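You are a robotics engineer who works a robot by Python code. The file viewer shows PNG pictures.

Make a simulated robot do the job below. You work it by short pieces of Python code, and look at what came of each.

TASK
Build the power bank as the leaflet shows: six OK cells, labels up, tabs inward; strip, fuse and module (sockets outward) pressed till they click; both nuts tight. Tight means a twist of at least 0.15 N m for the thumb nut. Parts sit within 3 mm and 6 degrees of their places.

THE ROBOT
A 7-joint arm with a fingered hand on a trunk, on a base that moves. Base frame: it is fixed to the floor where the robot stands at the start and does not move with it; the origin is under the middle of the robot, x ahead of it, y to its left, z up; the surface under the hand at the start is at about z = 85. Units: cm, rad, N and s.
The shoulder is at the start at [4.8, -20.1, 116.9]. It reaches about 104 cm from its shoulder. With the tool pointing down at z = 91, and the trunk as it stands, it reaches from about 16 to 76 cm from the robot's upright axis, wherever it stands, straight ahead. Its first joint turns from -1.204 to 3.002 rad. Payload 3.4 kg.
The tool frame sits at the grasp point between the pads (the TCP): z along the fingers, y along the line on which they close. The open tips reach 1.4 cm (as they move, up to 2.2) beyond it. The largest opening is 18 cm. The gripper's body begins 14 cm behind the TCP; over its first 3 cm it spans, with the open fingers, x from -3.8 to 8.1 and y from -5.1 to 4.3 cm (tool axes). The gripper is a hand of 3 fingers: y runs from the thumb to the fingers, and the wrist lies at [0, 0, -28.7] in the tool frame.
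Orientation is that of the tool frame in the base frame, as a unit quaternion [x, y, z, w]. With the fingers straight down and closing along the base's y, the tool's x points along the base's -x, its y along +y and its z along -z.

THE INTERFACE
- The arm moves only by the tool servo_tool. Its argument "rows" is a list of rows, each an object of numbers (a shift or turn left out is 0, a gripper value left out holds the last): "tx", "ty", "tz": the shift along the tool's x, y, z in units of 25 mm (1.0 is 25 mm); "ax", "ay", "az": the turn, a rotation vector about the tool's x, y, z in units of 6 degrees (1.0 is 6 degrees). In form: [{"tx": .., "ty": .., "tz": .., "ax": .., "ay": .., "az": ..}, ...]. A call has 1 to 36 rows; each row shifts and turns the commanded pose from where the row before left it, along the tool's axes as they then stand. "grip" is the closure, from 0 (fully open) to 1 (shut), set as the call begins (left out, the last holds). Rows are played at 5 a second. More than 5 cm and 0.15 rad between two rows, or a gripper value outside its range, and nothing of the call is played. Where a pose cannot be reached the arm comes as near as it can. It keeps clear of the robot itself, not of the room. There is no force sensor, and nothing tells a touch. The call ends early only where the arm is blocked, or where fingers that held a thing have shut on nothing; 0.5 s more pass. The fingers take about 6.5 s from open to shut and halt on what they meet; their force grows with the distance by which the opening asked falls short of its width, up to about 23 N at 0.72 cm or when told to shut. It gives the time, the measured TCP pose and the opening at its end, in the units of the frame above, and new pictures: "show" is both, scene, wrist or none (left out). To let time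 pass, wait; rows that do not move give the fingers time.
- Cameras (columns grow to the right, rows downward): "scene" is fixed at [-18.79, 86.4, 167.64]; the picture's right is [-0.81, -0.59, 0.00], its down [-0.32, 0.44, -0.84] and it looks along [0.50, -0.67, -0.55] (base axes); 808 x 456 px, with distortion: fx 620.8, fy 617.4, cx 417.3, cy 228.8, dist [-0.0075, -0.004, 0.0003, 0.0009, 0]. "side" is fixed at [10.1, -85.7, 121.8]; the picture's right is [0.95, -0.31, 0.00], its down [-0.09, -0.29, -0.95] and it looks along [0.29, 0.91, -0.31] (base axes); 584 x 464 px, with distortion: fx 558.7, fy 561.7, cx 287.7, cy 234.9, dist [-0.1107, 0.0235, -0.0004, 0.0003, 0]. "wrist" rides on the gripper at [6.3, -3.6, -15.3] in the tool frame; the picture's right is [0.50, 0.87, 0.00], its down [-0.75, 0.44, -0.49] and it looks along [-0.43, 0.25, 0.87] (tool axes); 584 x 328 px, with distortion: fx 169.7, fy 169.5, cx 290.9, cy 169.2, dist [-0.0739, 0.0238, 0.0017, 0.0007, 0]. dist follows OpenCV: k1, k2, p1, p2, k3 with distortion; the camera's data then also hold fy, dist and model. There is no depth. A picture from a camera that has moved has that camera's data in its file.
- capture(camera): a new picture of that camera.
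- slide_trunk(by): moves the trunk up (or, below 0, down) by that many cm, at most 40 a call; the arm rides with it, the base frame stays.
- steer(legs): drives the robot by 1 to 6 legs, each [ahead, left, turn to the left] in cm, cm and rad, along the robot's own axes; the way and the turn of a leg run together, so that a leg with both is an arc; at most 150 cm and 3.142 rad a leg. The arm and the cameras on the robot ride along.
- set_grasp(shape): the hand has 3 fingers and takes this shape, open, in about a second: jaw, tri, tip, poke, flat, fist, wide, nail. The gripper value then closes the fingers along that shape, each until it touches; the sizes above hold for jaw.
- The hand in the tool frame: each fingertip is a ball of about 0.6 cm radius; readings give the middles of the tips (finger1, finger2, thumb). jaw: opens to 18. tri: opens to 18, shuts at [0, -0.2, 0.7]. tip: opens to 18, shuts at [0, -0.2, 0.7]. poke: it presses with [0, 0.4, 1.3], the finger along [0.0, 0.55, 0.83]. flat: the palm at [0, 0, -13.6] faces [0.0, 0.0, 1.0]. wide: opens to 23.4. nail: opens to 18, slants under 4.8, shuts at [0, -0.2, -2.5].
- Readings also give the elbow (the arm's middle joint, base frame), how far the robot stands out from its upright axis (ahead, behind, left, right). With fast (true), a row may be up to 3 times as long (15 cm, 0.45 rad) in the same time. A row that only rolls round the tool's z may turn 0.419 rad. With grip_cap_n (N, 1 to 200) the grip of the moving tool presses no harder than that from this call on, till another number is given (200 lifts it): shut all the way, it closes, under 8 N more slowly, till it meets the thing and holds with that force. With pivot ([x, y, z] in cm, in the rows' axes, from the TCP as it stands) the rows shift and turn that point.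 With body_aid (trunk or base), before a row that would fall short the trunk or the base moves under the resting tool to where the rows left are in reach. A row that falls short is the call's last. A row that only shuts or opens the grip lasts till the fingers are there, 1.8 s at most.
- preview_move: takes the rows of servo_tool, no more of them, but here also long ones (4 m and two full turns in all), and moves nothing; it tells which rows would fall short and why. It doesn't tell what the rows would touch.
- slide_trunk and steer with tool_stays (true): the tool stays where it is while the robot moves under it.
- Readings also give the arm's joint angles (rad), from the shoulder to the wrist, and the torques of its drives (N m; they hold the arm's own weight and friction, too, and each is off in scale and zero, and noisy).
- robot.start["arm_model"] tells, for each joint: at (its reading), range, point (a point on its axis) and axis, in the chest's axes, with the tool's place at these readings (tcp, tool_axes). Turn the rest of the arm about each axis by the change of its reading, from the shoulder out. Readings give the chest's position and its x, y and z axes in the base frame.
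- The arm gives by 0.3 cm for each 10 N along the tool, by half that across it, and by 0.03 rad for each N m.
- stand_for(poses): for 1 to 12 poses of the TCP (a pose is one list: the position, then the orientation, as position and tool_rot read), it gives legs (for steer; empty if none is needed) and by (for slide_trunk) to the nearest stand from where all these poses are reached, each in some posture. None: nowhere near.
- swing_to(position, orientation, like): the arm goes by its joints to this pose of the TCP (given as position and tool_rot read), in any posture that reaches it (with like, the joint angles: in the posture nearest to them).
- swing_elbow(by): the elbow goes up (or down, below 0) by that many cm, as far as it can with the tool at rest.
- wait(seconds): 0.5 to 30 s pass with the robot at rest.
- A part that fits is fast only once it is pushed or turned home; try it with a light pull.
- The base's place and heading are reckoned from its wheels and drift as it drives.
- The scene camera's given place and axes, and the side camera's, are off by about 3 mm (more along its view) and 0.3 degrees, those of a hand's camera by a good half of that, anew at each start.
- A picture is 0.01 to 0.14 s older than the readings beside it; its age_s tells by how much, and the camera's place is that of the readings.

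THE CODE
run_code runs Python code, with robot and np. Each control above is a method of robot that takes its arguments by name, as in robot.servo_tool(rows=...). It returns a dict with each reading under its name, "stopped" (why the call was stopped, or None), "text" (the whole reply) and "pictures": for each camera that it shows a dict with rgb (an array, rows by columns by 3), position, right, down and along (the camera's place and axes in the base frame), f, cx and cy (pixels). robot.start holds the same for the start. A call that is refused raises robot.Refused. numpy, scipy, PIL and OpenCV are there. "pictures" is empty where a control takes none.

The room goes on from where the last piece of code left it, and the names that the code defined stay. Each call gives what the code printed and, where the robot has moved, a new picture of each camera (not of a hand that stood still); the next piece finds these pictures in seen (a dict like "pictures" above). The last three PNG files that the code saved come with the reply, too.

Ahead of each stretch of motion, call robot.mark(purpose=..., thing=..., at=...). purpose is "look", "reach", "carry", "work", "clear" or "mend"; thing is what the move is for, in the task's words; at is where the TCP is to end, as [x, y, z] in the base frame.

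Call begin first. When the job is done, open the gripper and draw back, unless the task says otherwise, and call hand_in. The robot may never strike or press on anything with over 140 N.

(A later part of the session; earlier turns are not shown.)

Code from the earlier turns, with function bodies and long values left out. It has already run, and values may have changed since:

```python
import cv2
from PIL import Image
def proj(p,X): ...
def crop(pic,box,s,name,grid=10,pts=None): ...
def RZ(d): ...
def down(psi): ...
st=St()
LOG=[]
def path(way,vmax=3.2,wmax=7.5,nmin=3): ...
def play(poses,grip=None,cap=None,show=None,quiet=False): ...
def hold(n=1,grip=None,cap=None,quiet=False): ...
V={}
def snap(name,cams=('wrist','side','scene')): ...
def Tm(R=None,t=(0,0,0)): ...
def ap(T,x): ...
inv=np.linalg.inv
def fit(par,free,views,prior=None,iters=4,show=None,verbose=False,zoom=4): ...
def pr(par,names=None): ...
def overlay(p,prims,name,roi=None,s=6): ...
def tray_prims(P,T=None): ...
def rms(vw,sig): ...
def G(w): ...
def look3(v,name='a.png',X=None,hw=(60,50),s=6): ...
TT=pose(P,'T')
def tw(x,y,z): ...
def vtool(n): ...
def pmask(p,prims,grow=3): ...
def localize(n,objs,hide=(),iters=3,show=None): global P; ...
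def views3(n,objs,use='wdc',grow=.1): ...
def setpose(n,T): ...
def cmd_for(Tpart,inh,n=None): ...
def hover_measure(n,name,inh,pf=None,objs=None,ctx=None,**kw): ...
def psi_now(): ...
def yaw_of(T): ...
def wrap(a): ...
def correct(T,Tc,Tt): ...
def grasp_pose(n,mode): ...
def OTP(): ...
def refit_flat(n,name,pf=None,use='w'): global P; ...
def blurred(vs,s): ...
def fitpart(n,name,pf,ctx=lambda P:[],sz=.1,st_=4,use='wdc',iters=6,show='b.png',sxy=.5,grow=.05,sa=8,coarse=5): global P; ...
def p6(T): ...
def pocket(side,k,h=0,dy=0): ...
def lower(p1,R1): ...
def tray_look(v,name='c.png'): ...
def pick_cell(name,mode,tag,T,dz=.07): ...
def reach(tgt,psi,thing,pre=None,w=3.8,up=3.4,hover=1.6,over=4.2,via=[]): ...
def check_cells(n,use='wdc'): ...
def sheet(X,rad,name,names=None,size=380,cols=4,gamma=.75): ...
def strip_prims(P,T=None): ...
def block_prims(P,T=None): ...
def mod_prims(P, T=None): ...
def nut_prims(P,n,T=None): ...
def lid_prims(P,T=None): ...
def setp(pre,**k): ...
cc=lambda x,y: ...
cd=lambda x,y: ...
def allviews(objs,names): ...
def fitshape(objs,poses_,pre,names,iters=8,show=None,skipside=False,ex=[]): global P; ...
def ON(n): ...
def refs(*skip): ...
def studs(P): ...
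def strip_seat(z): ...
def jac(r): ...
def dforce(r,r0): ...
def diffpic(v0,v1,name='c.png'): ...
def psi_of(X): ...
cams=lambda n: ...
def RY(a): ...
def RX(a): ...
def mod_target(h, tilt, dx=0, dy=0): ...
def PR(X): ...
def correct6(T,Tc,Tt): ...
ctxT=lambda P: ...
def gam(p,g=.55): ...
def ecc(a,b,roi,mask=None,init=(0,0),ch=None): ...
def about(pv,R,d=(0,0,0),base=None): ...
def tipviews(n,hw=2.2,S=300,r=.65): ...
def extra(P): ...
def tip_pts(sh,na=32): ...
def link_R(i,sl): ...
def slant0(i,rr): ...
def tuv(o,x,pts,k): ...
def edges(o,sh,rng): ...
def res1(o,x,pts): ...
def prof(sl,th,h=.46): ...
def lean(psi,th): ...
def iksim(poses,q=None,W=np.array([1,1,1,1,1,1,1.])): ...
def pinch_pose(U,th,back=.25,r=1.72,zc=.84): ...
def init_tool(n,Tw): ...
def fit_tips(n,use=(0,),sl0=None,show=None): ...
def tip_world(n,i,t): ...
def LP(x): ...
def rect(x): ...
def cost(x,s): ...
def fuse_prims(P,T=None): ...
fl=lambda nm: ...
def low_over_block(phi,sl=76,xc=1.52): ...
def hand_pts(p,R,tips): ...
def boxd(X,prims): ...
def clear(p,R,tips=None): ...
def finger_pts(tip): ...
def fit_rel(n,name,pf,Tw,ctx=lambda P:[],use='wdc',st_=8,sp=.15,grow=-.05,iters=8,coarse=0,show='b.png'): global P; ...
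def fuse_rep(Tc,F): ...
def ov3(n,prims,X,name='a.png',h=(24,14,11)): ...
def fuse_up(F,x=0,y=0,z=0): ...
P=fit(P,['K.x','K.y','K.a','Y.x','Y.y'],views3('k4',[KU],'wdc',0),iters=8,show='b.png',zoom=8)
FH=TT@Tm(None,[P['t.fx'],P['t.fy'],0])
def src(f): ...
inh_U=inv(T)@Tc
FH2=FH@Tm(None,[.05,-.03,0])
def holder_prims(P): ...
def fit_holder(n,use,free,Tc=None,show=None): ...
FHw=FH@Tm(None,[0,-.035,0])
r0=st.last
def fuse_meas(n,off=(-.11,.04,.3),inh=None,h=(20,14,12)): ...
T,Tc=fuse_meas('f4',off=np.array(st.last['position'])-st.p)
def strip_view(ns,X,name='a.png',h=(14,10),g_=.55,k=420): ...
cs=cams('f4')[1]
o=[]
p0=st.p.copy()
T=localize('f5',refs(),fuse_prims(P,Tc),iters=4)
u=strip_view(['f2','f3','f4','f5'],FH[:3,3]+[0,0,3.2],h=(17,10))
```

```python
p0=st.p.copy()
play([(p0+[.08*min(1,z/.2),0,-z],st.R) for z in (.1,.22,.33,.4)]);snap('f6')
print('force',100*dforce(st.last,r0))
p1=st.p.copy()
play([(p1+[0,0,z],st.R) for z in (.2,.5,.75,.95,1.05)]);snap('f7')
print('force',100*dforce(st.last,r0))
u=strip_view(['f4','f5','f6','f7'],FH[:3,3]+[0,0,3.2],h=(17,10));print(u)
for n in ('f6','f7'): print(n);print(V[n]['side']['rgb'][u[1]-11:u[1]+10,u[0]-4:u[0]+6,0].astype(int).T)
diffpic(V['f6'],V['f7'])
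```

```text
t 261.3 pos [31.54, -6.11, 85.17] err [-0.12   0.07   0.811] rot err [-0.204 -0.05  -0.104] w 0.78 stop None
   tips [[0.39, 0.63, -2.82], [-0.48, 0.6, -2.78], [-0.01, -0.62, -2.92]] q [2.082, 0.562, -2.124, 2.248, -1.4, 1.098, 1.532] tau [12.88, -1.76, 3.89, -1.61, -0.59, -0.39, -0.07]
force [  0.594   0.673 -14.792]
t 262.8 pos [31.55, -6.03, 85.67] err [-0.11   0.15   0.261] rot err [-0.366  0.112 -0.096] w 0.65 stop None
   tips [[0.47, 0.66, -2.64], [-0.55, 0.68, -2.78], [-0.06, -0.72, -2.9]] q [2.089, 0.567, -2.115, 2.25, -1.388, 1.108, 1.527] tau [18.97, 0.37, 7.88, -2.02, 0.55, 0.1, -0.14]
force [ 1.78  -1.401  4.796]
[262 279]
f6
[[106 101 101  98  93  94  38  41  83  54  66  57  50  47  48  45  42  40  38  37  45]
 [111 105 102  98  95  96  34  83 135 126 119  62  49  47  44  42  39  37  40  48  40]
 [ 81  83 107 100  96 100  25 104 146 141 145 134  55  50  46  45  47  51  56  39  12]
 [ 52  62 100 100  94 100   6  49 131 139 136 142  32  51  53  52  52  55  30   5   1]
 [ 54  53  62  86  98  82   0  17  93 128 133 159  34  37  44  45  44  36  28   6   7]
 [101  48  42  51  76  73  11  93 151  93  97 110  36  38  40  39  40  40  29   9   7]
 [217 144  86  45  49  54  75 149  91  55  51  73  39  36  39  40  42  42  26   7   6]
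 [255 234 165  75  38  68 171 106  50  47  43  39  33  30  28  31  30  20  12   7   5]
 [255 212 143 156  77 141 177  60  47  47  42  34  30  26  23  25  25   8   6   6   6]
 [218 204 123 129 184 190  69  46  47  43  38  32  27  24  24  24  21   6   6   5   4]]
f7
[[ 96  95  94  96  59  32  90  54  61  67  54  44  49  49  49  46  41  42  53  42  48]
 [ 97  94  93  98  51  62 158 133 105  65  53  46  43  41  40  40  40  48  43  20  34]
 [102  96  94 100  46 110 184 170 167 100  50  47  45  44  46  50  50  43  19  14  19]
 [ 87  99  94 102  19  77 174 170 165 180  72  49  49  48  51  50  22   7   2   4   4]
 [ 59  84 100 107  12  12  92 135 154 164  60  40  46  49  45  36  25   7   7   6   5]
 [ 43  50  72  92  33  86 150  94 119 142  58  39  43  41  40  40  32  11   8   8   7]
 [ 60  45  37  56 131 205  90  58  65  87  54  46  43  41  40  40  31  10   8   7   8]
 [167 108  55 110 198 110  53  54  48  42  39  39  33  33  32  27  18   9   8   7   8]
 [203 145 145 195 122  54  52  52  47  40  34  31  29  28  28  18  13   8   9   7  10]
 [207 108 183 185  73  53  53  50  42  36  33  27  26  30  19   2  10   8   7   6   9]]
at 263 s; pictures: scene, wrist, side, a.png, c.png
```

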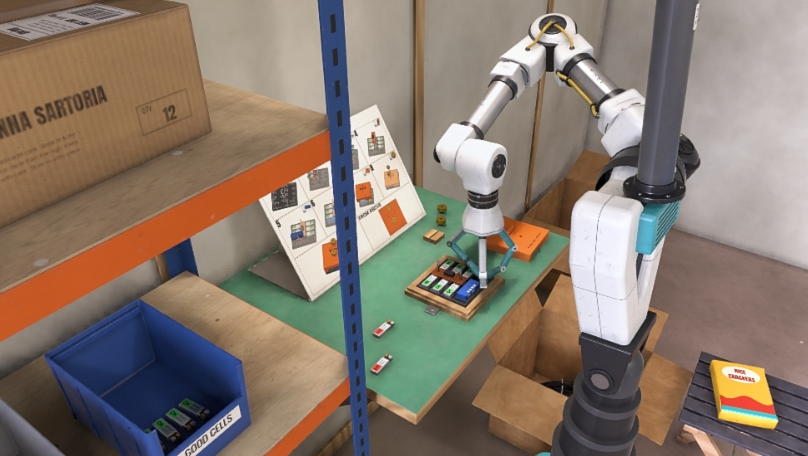

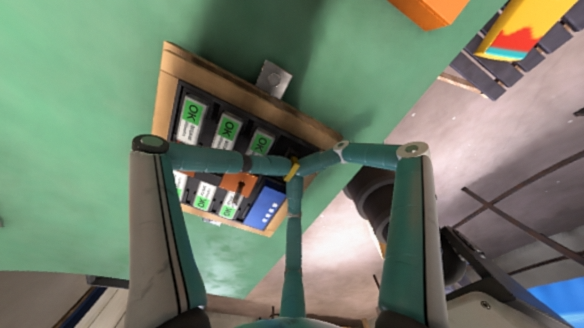

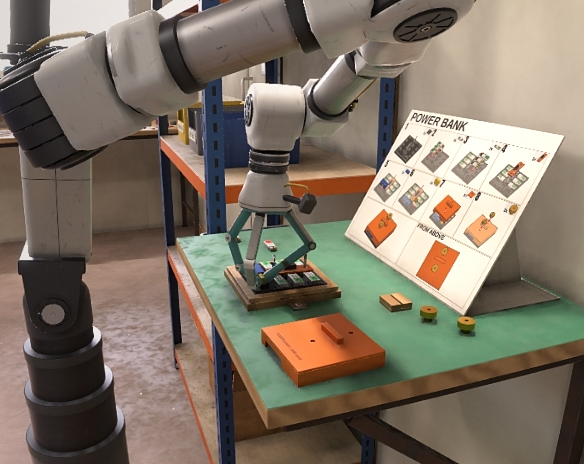

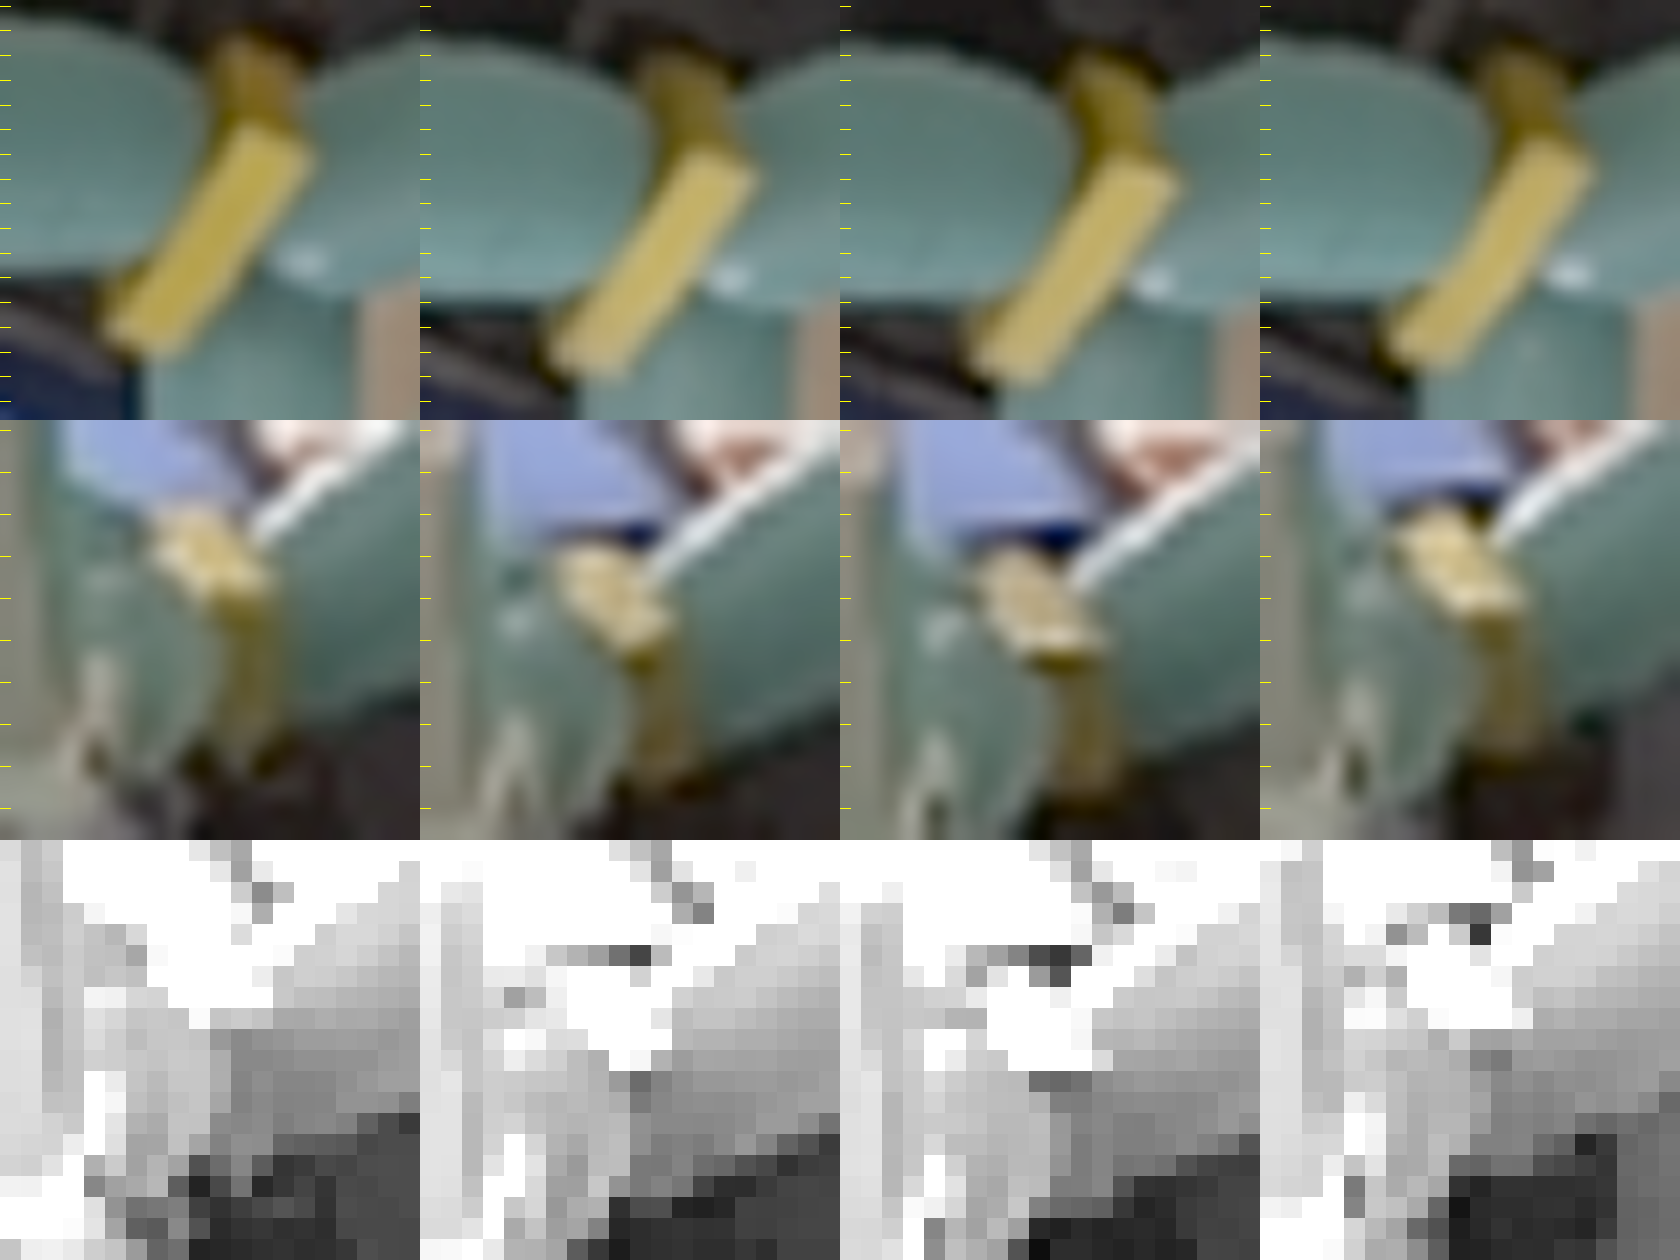

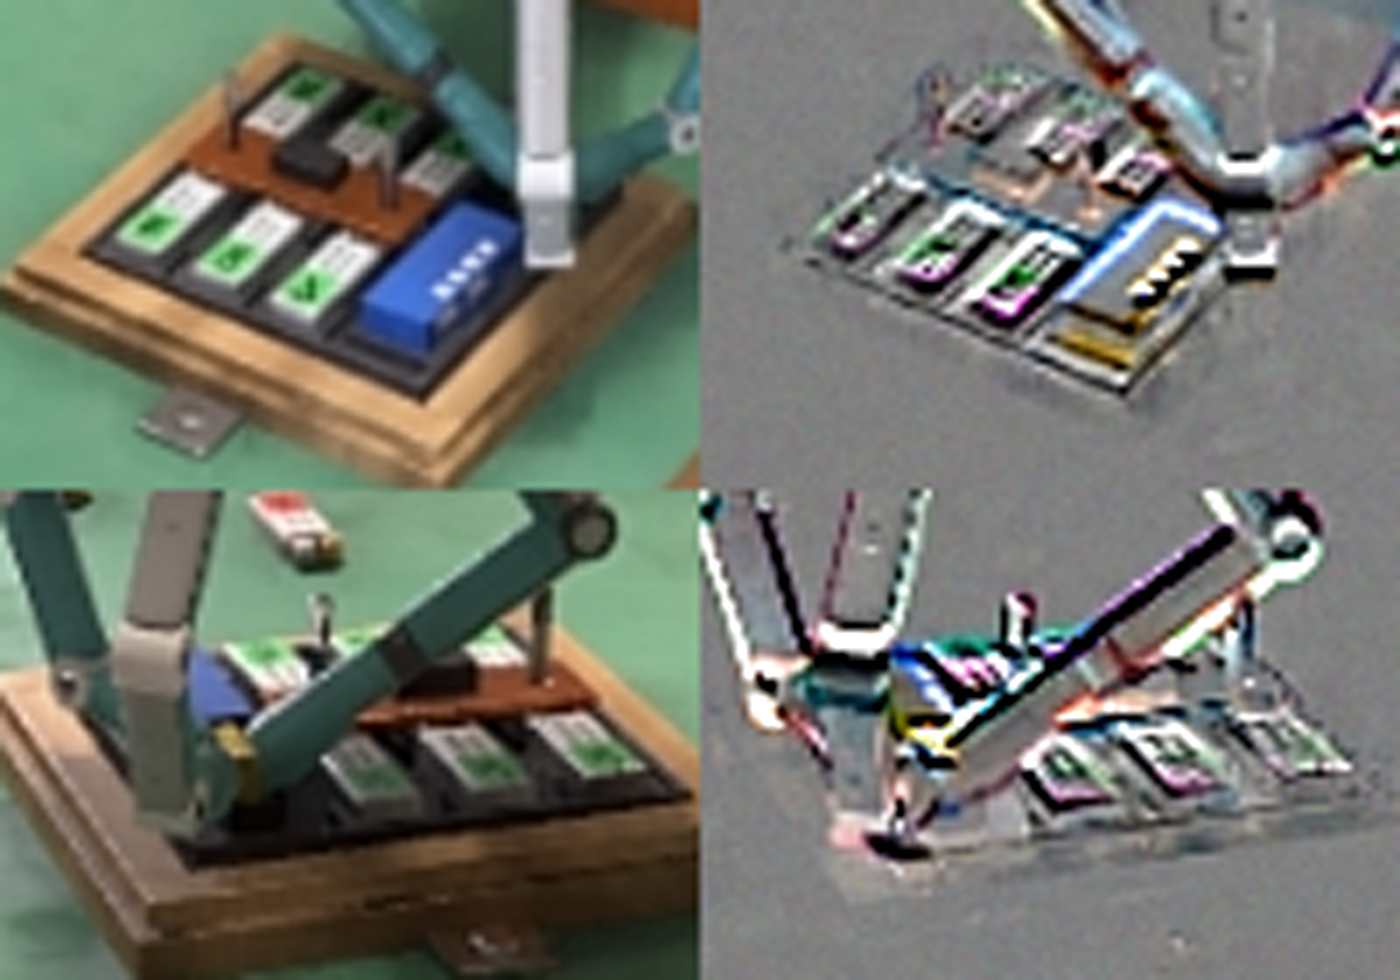

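```python
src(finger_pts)
for i,(p,R,g,r) in enumerate(LOG):
    if i>len(LOG)-75: print(i,round(r['time_s']),r['shape'],np.round(p,1),round(psi_of(R)),round(np.degrees(np.arccos(-R.as_matrix()[2,2])),1),None if g is None else round(g,2),r['grip_width'],r['fingertips'])
print({k:round(v,2) for k,v in P.items() if k.startswith(('s.','m.'))})
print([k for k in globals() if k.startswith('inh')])
```

```text
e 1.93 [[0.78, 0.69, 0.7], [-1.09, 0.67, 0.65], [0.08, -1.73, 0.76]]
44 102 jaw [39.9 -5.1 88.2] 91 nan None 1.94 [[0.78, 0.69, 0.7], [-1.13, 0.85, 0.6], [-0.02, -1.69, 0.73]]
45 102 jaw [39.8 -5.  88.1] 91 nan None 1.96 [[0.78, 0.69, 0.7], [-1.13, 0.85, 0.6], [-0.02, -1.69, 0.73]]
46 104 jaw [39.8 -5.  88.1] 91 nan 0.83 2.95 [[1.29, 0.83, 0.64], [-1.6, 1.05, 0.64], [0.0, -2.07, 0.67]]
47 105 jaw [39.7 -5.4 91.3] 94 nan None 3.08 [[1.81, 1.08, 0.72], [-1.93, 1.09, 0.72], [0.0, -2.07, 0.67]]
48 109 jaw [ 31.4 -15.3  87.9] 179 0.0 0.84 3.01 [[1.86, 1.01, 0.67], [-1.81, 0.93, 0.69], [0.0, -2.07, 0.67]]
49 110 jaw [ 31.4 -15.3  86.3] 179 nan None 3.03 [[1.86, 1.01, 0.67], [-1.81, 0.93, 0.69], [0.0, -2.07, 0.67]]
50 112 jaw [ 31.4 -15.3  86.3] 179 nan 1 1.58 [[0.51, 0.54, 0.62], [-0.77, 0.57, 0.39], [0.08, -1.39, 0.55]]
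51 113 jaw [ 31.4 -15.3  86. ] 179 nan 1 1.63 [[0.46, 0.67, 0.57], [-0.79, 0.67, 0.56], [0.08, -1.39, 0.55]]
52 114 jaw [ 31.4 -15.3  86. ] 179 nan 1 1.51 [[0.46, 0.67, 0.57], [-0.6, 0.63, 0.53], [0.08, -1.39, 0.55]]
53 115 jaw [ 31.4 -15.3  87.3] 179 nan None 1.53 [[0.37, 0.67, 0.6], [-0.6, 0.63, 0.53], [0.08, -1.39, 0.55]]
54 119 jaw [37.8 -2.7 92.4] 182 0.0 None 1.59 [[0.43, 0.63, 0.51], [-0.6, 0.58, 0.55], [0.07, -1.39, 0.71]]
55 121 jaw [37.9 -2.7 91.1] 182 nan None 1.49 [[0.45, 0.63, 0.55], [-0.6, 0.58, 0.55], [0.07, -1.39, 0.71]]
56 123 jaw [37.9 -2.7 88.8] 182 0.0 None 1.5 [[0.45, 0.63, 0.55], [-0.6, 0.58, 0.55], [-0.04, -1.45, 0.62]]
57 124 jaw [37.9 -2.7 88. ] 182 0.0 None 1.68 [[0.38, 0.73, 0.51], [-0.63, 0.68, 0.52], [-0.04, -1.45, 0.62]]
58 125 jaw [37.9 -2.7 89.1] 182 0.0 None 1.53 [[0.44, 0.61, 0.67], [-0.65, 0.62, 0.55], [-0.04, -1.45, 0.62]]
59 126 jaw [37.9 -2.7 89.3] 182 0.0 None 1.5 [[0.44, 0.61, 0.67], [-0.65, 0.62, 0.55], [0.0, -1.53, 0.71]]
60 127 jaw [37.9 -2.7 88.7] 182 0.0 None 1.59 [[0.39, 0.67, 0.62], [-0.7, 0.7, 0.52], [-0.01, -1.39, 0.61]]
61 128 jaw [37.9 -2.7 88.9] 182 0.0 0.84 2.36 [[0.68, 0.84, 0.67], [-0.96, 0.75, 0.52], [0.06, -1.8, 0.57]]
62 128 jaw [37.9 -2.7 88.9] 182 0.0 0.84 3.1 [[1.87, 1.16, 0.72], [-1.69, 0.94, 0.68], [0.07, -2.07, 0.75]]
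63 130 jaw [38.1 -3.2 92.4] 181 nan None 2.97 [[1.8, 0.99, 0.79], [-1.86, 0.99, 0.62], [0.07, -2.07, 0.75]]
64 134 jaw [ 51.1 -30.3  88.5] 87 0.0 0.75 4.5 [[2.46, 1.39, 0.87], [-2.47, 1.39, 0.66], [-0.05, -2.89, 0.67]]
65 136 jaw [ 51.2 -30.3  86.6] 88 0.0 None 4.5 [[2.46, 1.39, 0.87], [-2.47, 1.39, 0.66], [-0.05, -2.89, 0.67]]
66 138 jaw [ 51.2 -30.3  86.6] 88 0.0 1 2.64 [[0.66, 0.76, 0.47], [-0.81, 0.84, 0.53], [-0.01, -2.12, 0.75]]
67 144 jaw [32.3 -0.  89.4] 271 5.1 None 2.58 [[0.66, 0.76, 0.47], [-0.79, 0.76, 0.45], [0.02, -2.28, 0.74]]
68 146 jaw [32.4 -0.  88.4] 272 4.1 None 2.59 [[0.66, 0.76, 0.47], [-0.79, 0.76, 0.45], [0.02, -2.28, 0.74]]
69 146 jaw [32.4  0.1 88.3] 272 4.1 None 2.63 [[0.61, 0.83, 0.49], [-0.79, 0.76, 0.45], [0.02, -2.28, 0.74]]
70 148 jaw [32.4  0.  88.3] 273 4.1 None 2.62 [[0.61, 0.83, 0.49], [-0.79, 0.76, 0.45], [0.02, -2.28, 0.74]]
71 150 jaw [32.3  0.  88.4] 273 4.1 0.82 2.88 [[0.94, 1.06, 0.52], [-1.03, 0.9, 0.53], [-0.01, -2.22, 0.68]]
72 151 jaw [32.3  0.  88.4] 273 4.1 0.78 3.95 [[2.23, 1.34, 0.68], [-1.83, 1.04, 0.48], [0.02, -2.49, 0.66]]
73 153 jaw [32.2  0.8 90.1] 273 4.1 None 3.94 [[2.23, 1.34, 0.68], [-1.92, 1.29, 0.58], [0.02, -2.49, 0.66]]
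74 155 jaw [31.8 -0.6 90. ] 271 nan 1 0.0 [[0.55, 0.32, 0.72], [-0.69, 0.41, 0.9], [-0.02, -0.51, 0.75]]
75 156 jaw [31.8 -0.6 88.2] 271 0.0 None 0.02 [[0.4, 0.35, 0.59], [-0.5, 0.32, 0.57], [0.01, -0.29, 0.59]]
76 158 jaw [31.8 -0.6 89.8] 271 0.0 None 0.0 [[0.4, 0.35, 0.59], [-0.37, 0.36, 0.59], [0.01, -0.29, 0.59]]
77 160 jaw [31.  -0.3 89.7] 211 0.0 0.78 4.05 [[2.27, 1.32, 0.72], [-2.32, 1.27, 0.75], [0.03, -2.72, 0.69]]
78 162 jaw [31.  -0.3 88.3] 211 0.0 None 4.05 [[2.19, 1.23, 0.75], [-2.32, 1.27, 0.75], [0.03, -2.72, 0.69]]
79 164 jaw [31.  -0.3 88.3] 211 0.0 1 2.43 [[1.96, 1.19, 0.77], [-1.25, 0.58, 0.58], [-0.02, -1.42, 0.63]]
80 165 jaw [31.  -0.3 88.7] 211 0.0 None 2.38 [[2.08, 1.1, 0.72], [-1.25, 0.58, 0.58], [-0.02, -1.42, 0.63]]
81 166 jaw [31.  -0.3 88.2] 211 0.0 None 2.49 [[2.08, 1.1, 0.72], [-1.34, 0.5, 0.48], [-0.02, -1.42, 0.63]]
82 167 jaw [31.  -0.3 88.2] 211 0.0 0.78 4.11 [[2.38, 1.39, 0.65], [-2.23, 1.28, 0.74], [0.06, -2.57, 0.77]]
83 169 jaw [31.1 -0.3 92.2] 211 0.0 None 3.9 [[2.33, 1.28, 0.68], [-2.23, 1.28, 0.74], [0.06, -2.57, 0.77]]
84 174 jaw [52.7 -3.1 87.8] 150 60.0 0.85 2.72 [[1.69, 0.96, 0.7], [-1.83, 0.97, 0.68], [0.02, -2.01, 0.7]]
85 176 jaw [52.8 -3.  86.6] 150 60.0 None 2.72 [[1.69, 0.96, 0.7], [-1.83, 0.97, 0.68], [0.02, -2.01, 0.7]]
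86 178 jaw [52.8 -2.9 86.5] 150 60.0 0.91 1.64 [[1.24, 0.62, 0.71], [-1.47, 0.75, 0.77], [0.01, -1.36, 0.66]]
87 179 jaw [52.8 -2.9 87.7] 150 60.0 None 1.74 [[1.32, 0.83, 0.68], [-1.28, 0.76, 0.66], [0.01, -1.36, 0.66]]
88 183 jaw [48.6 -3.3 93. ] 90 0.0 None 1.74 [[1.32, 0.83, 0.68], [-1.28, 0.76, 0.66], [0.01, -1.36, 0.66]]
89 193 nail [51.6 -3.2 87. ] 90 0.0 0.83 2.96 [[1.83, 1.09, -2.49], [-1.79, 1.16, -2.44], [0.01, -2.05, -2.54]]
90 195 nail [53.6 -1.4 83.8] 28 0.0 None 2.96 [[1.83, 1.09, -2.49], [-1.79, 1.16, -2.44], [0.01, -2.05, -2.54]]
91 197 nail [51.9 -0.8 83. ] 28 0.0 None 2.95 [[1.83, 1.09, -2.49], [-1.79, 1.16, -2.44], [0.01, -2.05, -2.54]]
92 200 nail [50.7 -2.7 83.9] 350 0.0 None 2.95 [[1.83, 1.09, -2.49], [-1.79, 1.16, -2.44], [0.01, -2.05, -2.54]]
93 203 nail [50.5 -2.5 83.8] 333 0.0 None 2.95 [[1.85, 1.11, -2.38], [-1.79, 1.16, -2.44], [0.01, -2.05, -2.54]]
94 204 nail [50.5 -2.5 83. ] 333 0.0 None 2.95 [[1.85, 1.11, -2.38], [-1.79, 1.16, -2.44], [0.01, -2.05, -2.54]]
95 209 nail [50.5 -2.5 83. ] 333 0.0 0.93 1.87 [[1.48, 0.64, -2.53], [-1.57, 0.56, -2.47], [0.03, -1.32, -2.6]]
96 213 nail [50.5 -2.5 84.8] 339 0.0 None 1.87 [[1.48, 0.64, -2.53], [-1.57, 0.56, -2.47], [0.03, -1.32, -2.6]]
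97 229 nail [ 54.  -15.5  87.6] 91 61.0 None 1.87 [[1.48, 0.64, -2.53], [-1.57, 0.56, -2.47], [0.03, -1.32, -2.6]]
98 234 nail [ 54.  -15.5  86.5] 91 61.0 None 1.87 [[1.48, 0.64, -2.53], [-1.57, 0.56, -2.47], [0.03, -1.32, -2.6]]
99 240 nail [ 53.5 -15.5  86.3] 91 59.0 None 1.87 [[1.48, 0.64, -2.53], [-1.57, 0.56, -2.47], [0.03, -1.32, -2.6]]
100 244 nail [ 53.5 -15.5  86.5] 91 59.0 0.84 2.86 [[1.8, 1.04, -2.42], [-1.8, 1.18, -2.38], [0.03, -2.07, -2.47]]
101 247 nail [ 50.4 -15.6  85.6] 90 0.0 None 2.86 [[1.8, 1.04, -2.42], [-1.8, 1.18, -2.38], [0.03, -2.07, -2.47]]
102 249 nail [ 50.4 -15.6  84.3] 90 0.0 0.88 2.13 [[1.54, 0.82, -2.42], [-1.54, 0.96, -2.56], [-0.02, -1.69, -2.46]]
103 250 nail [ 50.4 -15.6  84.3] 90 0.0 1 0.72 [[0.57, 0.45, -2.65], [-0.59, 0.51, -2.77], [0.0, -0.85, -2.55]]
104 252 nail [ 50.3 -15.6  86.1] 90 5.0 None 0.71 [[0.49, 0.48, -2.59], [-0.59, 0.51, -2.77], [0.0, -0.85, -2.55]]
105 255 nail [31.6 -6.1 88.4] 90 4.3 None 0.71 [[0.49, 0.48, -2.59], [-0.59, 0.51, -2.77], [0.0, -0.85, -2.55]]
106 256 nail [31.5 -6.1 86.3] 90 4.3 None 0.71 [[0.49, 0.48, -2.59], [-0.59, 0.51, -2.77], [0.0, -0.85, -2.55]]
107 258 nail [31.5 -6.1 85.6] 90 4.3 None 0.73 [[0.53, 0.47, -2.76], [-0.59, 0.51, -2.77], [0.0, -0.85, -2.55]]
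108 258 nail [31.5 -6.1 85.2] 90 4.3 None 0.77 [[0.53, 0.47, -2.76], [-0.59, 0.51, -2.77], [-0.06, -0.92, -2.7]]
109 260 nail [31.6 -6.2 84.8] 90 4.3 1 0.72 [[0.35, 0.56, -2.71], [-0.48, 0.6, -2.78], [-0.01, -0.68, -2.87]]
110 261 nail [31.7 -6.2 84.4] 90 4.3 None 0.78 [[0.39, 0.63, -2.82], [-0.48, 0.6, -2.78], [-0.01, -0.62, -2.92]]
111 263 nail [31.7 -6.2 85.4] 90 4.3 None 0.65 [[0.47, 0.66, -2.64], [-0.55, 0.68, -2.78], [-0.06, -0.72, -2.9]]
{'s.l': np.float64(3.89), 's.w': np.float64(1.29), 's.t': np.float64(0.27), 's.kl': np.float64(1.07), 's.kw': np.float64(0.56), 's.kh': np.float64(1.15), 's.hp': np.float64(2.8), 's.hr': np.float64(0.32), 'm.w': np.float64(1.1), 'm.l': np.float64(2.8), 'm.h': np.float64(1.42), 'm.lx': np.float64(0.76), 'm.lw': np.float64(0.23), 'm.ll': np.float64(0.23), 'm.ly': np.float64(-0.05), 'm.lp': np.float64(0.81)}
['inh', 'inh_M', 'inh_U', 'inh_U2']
at 263 s; pictures: none, as the robot has not moved
```

```python
robot.mark(purpose='clear',thing='fuse',at=[32.0,-8.5,93.5])
p0=st.p.copy()
play([(p0+[-.03,0,-.1],st.R),(p0+[-.06,0,-.22],st.R)],quiet=True)
r=hold(1,grip=G(1.4),cap=15)
print('force',100*dforce(st.last,r0))
snap('f8');u=strip_view(['f5','f6','f7','f8'],FH[:3,3]+[0,0,3.2],h=(20,12))
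```

```text
t 264.7 pos [31.63, -6.14, 85.51] err [0.03  0.04  0.321] rot err [-0.366  0.112 -0.096] w 1.42 stop None
   tips [[1.26, 0.65, -2.47], [-1.11, 0.71, -2.53], [0.04, -1.41, -2.4]] q [2.087, 0.567, -2.117, 2.25, -1.393, 1.107, 1.527] tau [16.86, -0.32, 7.75, -1.28, 0.81, -0.33, -0.09]
force [-0.091  0.303  1.389]
at 265 s; pictures: scene, wrist, side, a.png
```

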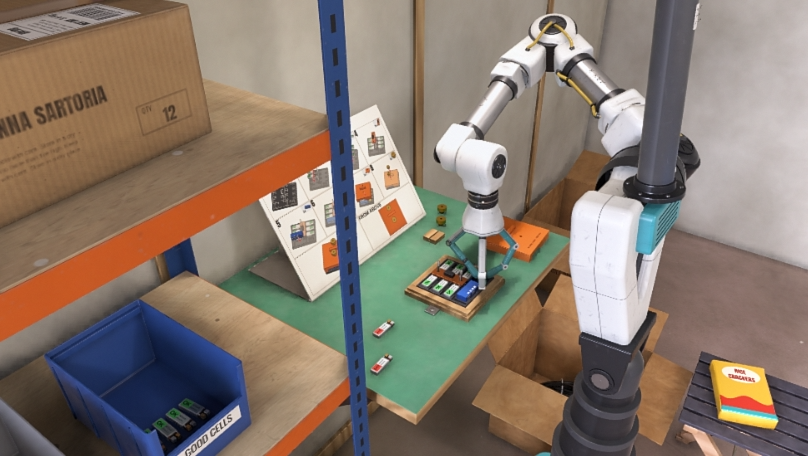

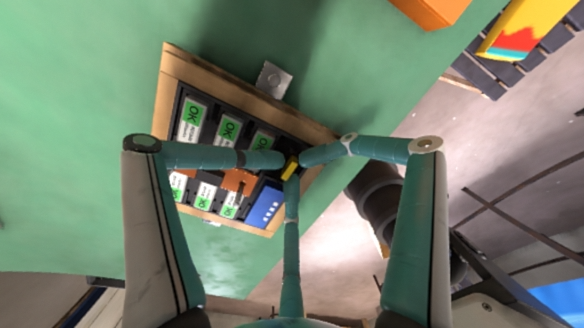

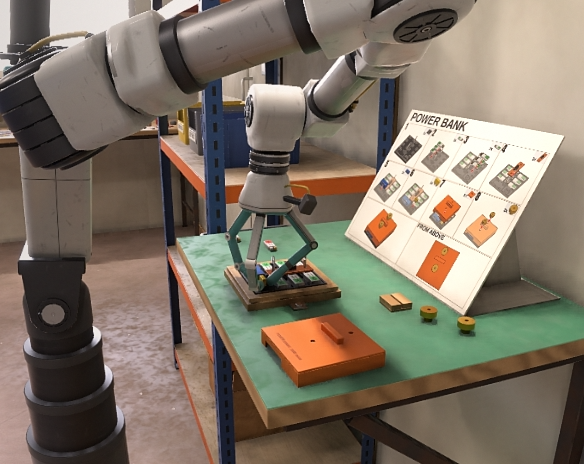

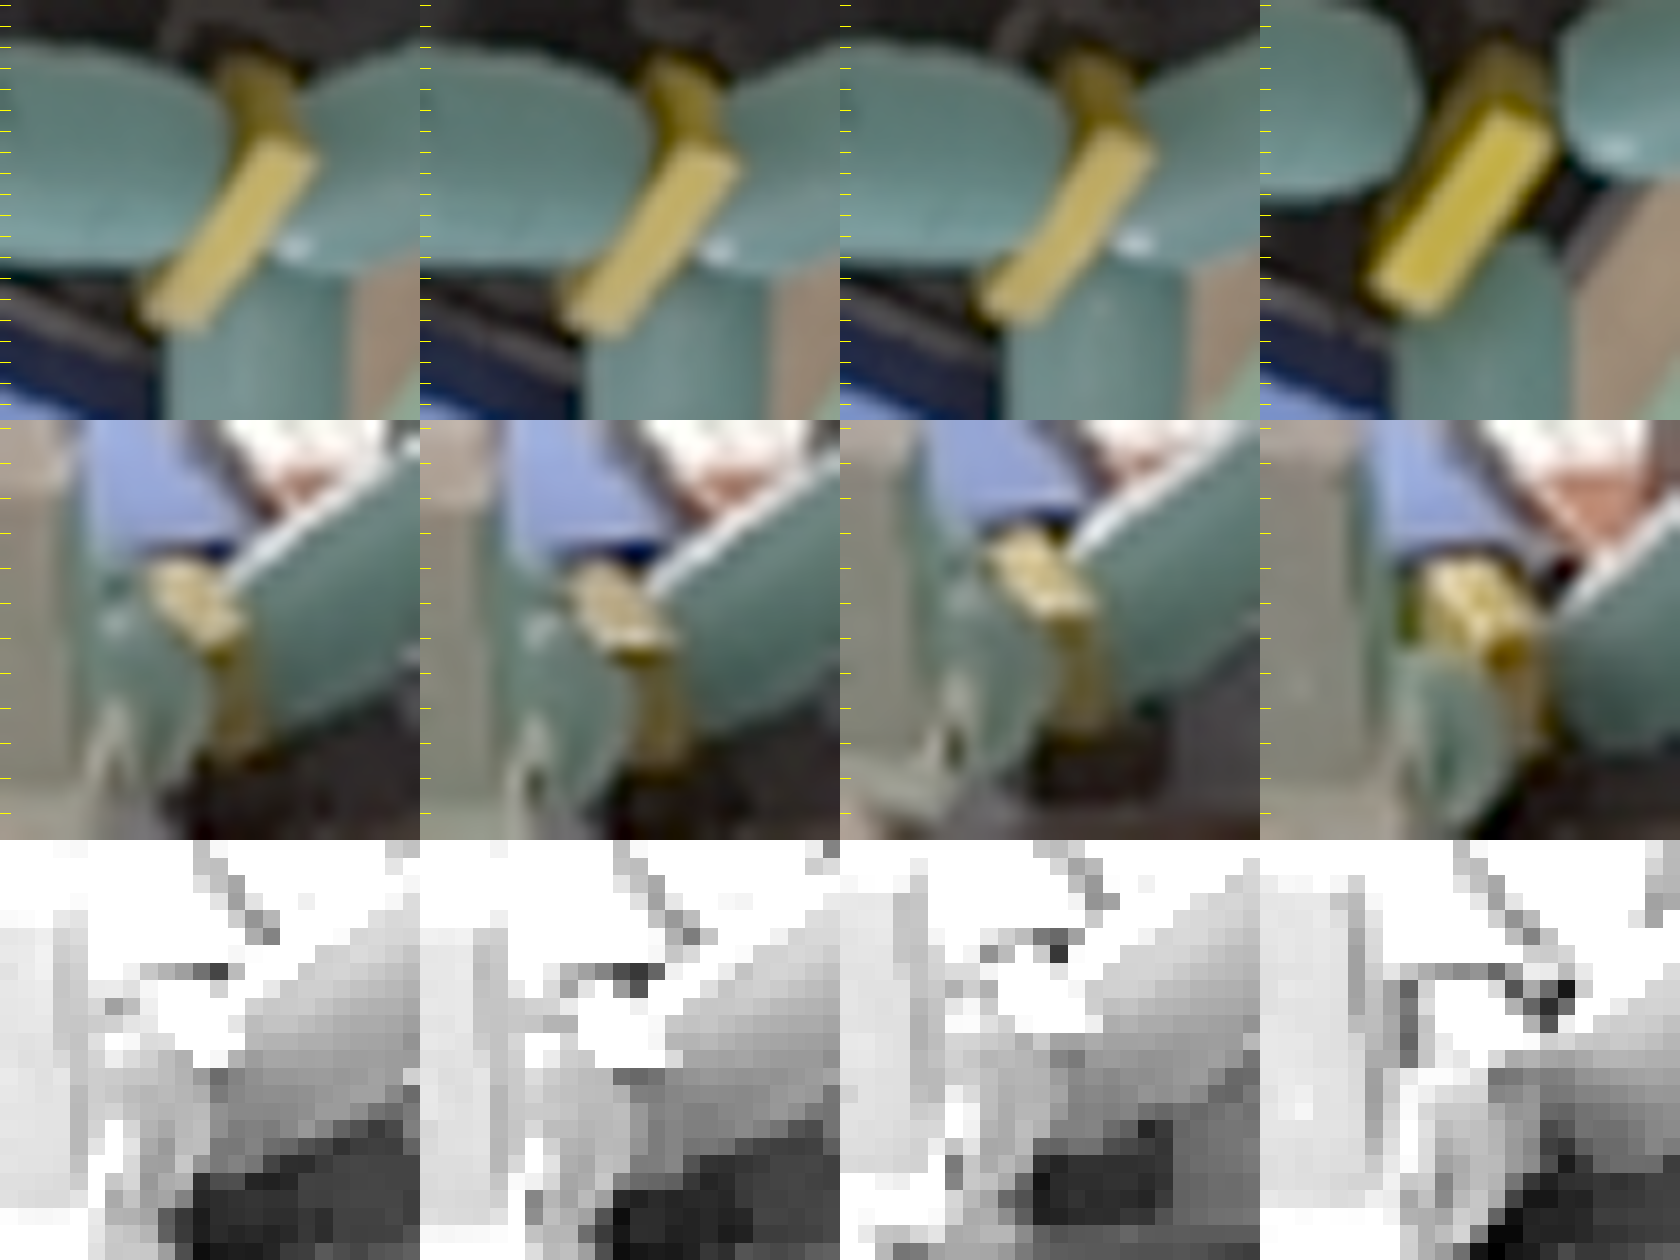

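```python
p0=st.p.copy()
pp=path([(p0+[0,0,2.6],st.R),([32.3,-9.5,92.3],down(92)),([33.2,-13.0,94.0],down(93))],vmax=1.9)
print([round(min(clear(p+[0,0,.25],R).values()),1) for p,R in pp])
play(pp)
snap('g0')
print(clear(st.p,st.R,[[8.3,4.8,.7],[-8.3,4.8,.7],[0,-9.6,.7]]))
tray_look(V['g0']);crop(V['g0']['wrist'],(150,120,350,280),7,'a.png',grid=0);
```

```text
[np.float64(0.5), np.float64(1.8), np.float64(3.3), np.float64(4.9), np.float64(6.3), np.float64(7.6), np.float64(8.5), np.float64(9.1), np.float64(9.4)]
t 267.1 pos [33.16, -12.91, 94.37] err [-0.04  0.09  0.37] rot err [ 0.162  0.004 -0.407] w 1.42 stop None
   tips [[1.18, 0.73, -2.51], [-1.21, 0.64, -2.53], [0.04, -1.41, -2.4]] q [2.288, 0.838, -2.065, 2.32, -1.274, 1.302, 1.293] tau [15.04, -3.55, 7.15, -2.43, 0.69, 0.02, -0.06]
{'leaf': np.float64(16.264475670087364), 'table': np.float64(7.525442758001981), 'tray': np.float64(5.690510419670045), 'lid': np.float64(5.387835987020418), 'nuts': np.float64(12.702047677297656)}
at 267 s; pictures: scene, wrist, side, c.png, a.png
```

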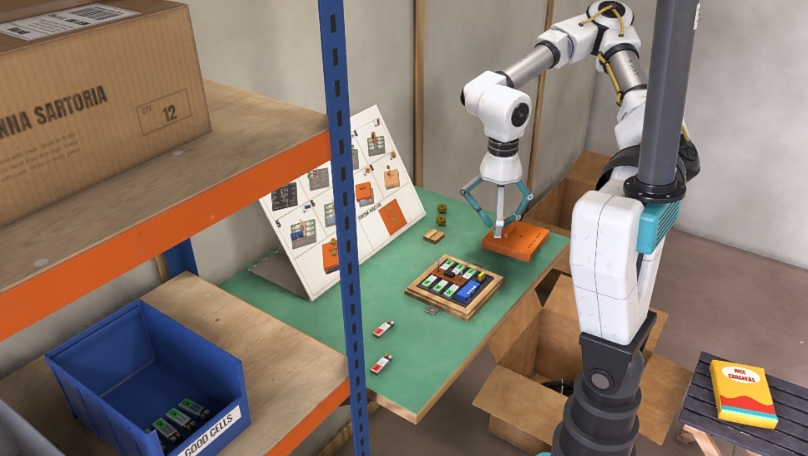

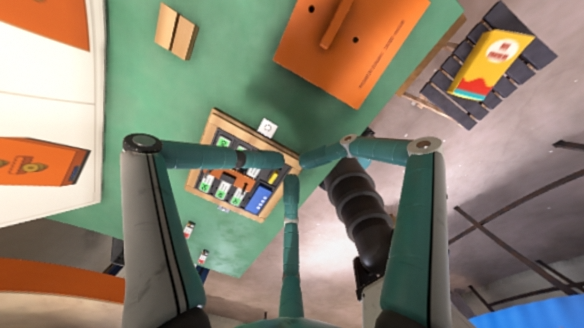

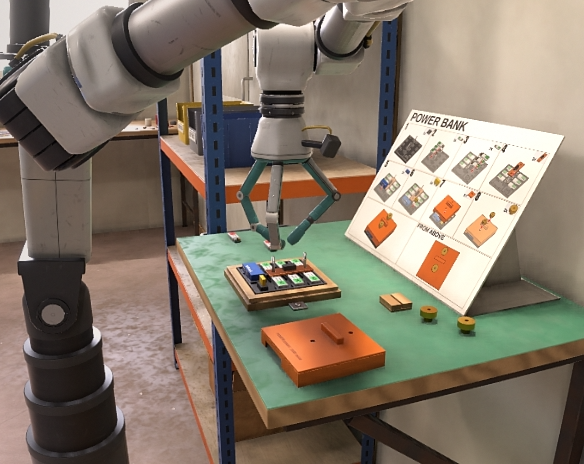

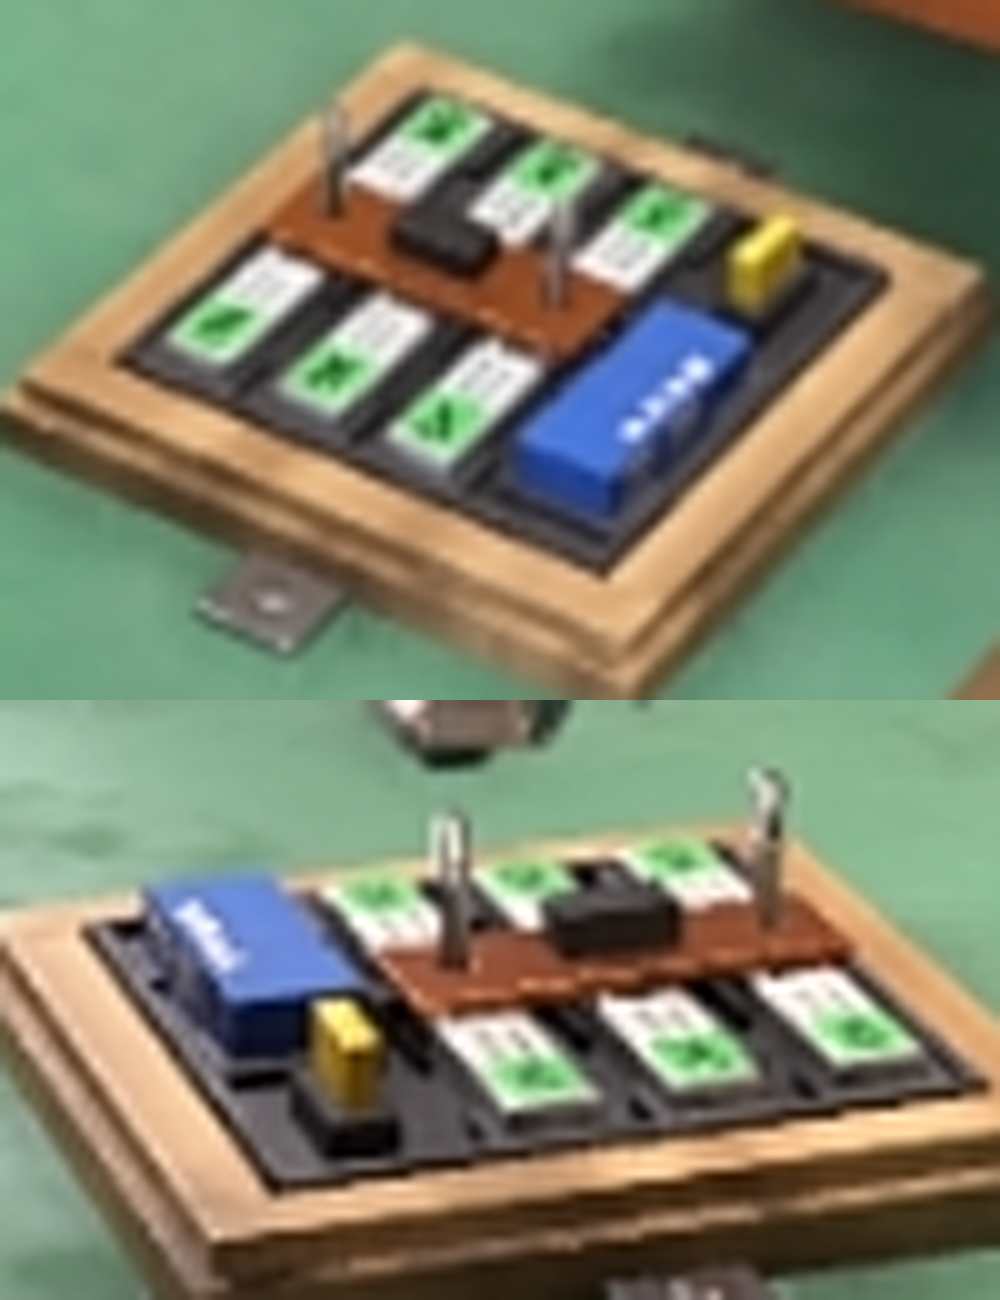

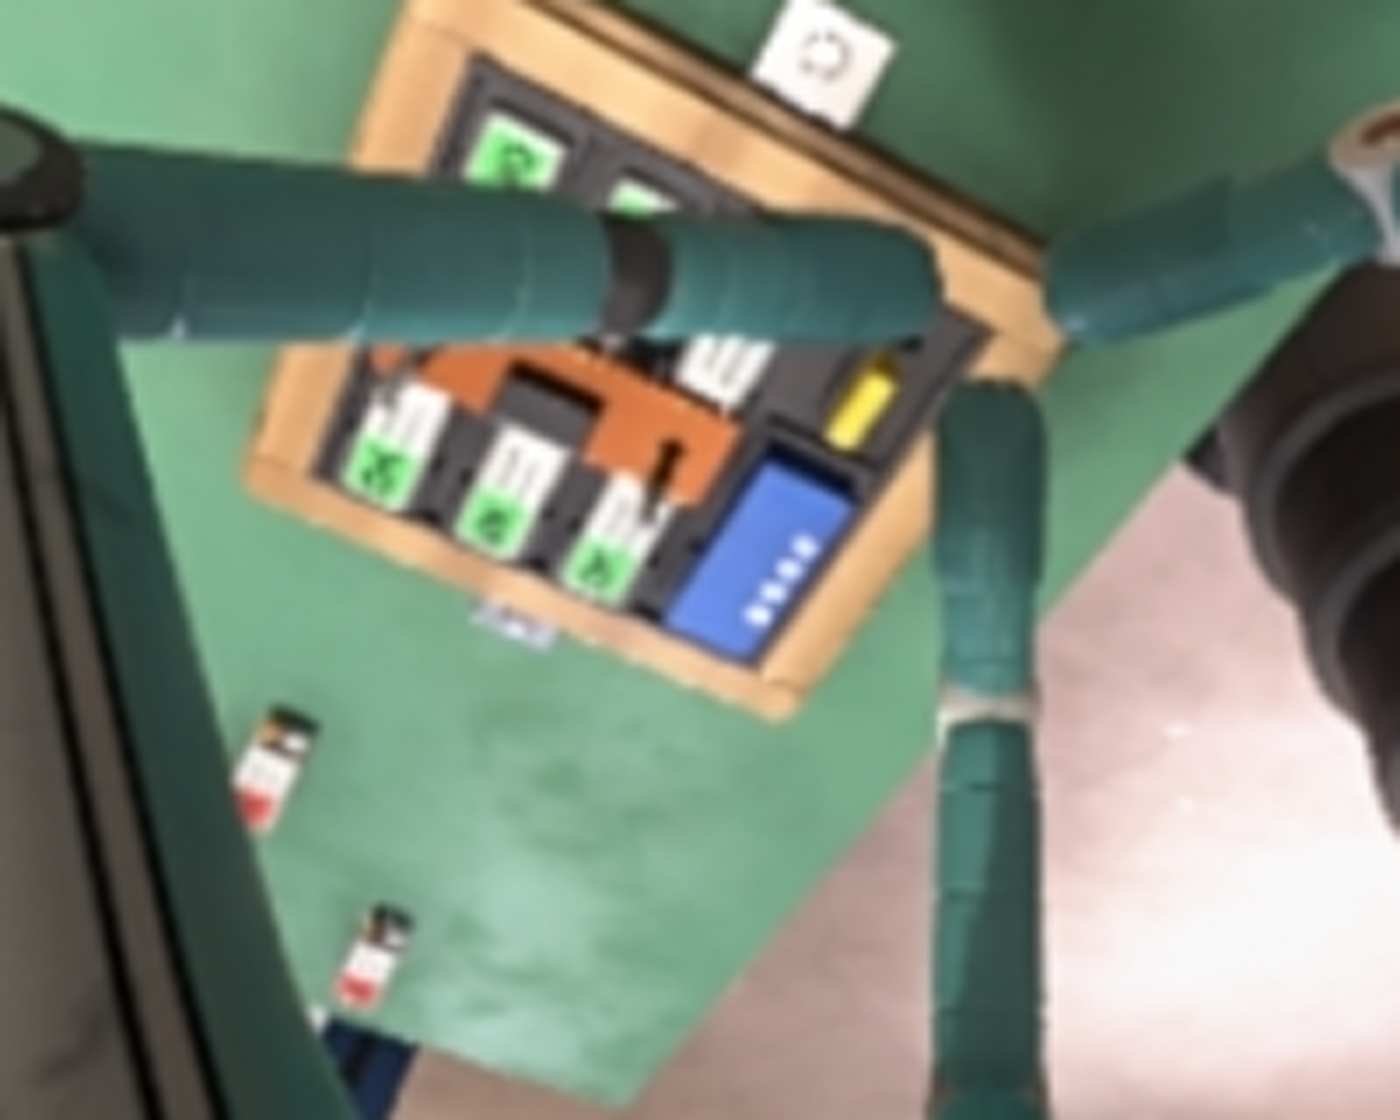

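```python
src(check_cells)
U_home=fuse_up(FH2,0,0,2.37)
extra=lambda P:strip_prims(P)+mod_prims(P)+fuse_prims(P,U_home)
init_tool('g0',Tm(st.R,st.last['position']));T=localize('g0',refs(),[],iters=4)
Tc=fit_rel('g0','U',fuse_prims,U_home,ctx=lambda P:tray_prims(P)+mod_prims(P),show=None);fuse_rep(Tc,FH2)
wood=('wb','wf','wf2','ear1','ear-1')
inner0=[q for q in ctxT(P) if q[4] not in wood+('floor',)];woodp=[q for q in tray_prims(P) if q[4] in wood+('floor',)]
for k in 'xya': P['I.'+k]=0.
def TI(P): return TT@Tm(RZ(P['I.a']),[P['I.x'],P['I.y'],0])
def inner(P):
    D=TI(P)@inv(TT);return [(q[0],D@q[1])+tuple(q[2:]) for q in inner0]
for use in('dc','w','wdc'):
    vs=views3('g0',[(inner,['I'])],use)
    for vw in vs: vw['prims']=lambda P:inner(P)+woodp;vw['mask']=vw['mask']*(1-pmask(vw['cam'](P),inner(P),3));vw['astep']={'I':.5}
    Q=fit(P,['I.x','I.y','I.a'],vs,iters=4);pr(Q)
P=Q
check_cells('g0')
a_=crop(V['g0']['side'],(345,185,515,315),9,'a.png',grid=0)
```

```text
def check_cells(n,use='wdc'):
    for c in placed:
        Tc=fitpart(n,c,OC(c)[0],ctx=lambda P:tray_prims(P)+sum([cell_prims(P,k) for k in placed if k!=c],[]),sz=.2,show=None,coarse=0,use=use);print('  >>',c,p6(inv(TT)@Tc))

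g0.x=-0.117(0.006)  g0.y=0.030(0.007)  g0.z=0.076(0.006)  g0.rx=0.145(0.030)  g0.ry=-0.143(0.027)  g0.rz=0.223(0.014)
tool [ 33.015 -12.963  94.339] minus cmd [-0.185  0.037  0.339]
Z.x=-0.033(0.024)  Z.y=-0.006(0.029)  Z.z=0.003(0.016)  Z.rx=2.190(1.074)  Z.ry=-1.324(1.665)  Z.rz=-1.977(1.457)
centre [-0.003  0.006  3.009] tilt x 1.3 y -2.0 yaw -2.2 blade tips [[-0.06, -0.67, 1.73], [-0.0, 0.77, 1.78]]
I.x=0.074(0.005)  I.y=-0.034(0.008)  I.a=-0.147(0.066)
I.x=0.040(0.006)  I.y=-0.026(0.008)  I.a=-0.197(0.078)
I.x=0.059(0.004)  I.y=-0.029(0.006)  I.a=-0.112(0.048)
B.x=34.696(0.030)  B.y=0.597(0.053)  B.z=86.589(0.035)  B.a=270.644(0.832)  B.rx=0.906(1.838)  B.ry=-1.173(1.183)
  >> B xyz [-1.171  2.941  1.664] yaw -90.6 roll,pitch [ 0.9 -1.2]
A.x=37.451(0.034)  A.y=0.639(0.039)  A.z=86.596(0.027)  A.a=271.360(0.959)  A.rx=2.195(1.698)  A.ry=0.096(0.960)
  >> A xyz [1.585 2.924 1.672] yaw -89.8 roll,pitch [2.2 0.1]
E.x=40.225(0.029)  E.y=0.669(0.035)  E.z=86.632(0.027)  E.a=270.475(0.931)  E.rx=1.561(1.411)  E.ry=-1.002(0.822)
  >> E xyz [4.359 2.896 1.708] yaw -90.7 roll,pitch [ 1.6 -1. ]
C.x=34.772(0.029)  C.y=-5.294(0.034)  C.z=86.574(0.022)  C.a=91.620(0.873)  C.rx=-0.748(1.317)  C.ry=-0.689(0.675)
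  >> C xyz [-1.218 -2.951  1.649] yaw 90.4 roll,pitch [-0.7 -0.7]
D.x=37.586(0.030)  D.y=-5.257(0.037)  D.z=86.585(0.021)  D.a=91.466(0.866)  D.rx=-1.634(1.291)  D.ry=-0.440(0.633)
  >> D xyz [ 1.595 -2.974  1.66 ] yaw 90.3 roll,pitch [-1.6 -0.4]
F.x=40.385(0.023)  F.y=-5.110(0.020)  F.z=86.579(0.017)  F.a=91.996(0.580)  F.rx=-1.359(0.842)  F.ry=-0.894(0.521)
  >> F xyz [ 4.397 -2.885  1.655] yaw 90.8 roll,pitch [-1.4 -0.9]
at 267 s; pictures: a.png
```

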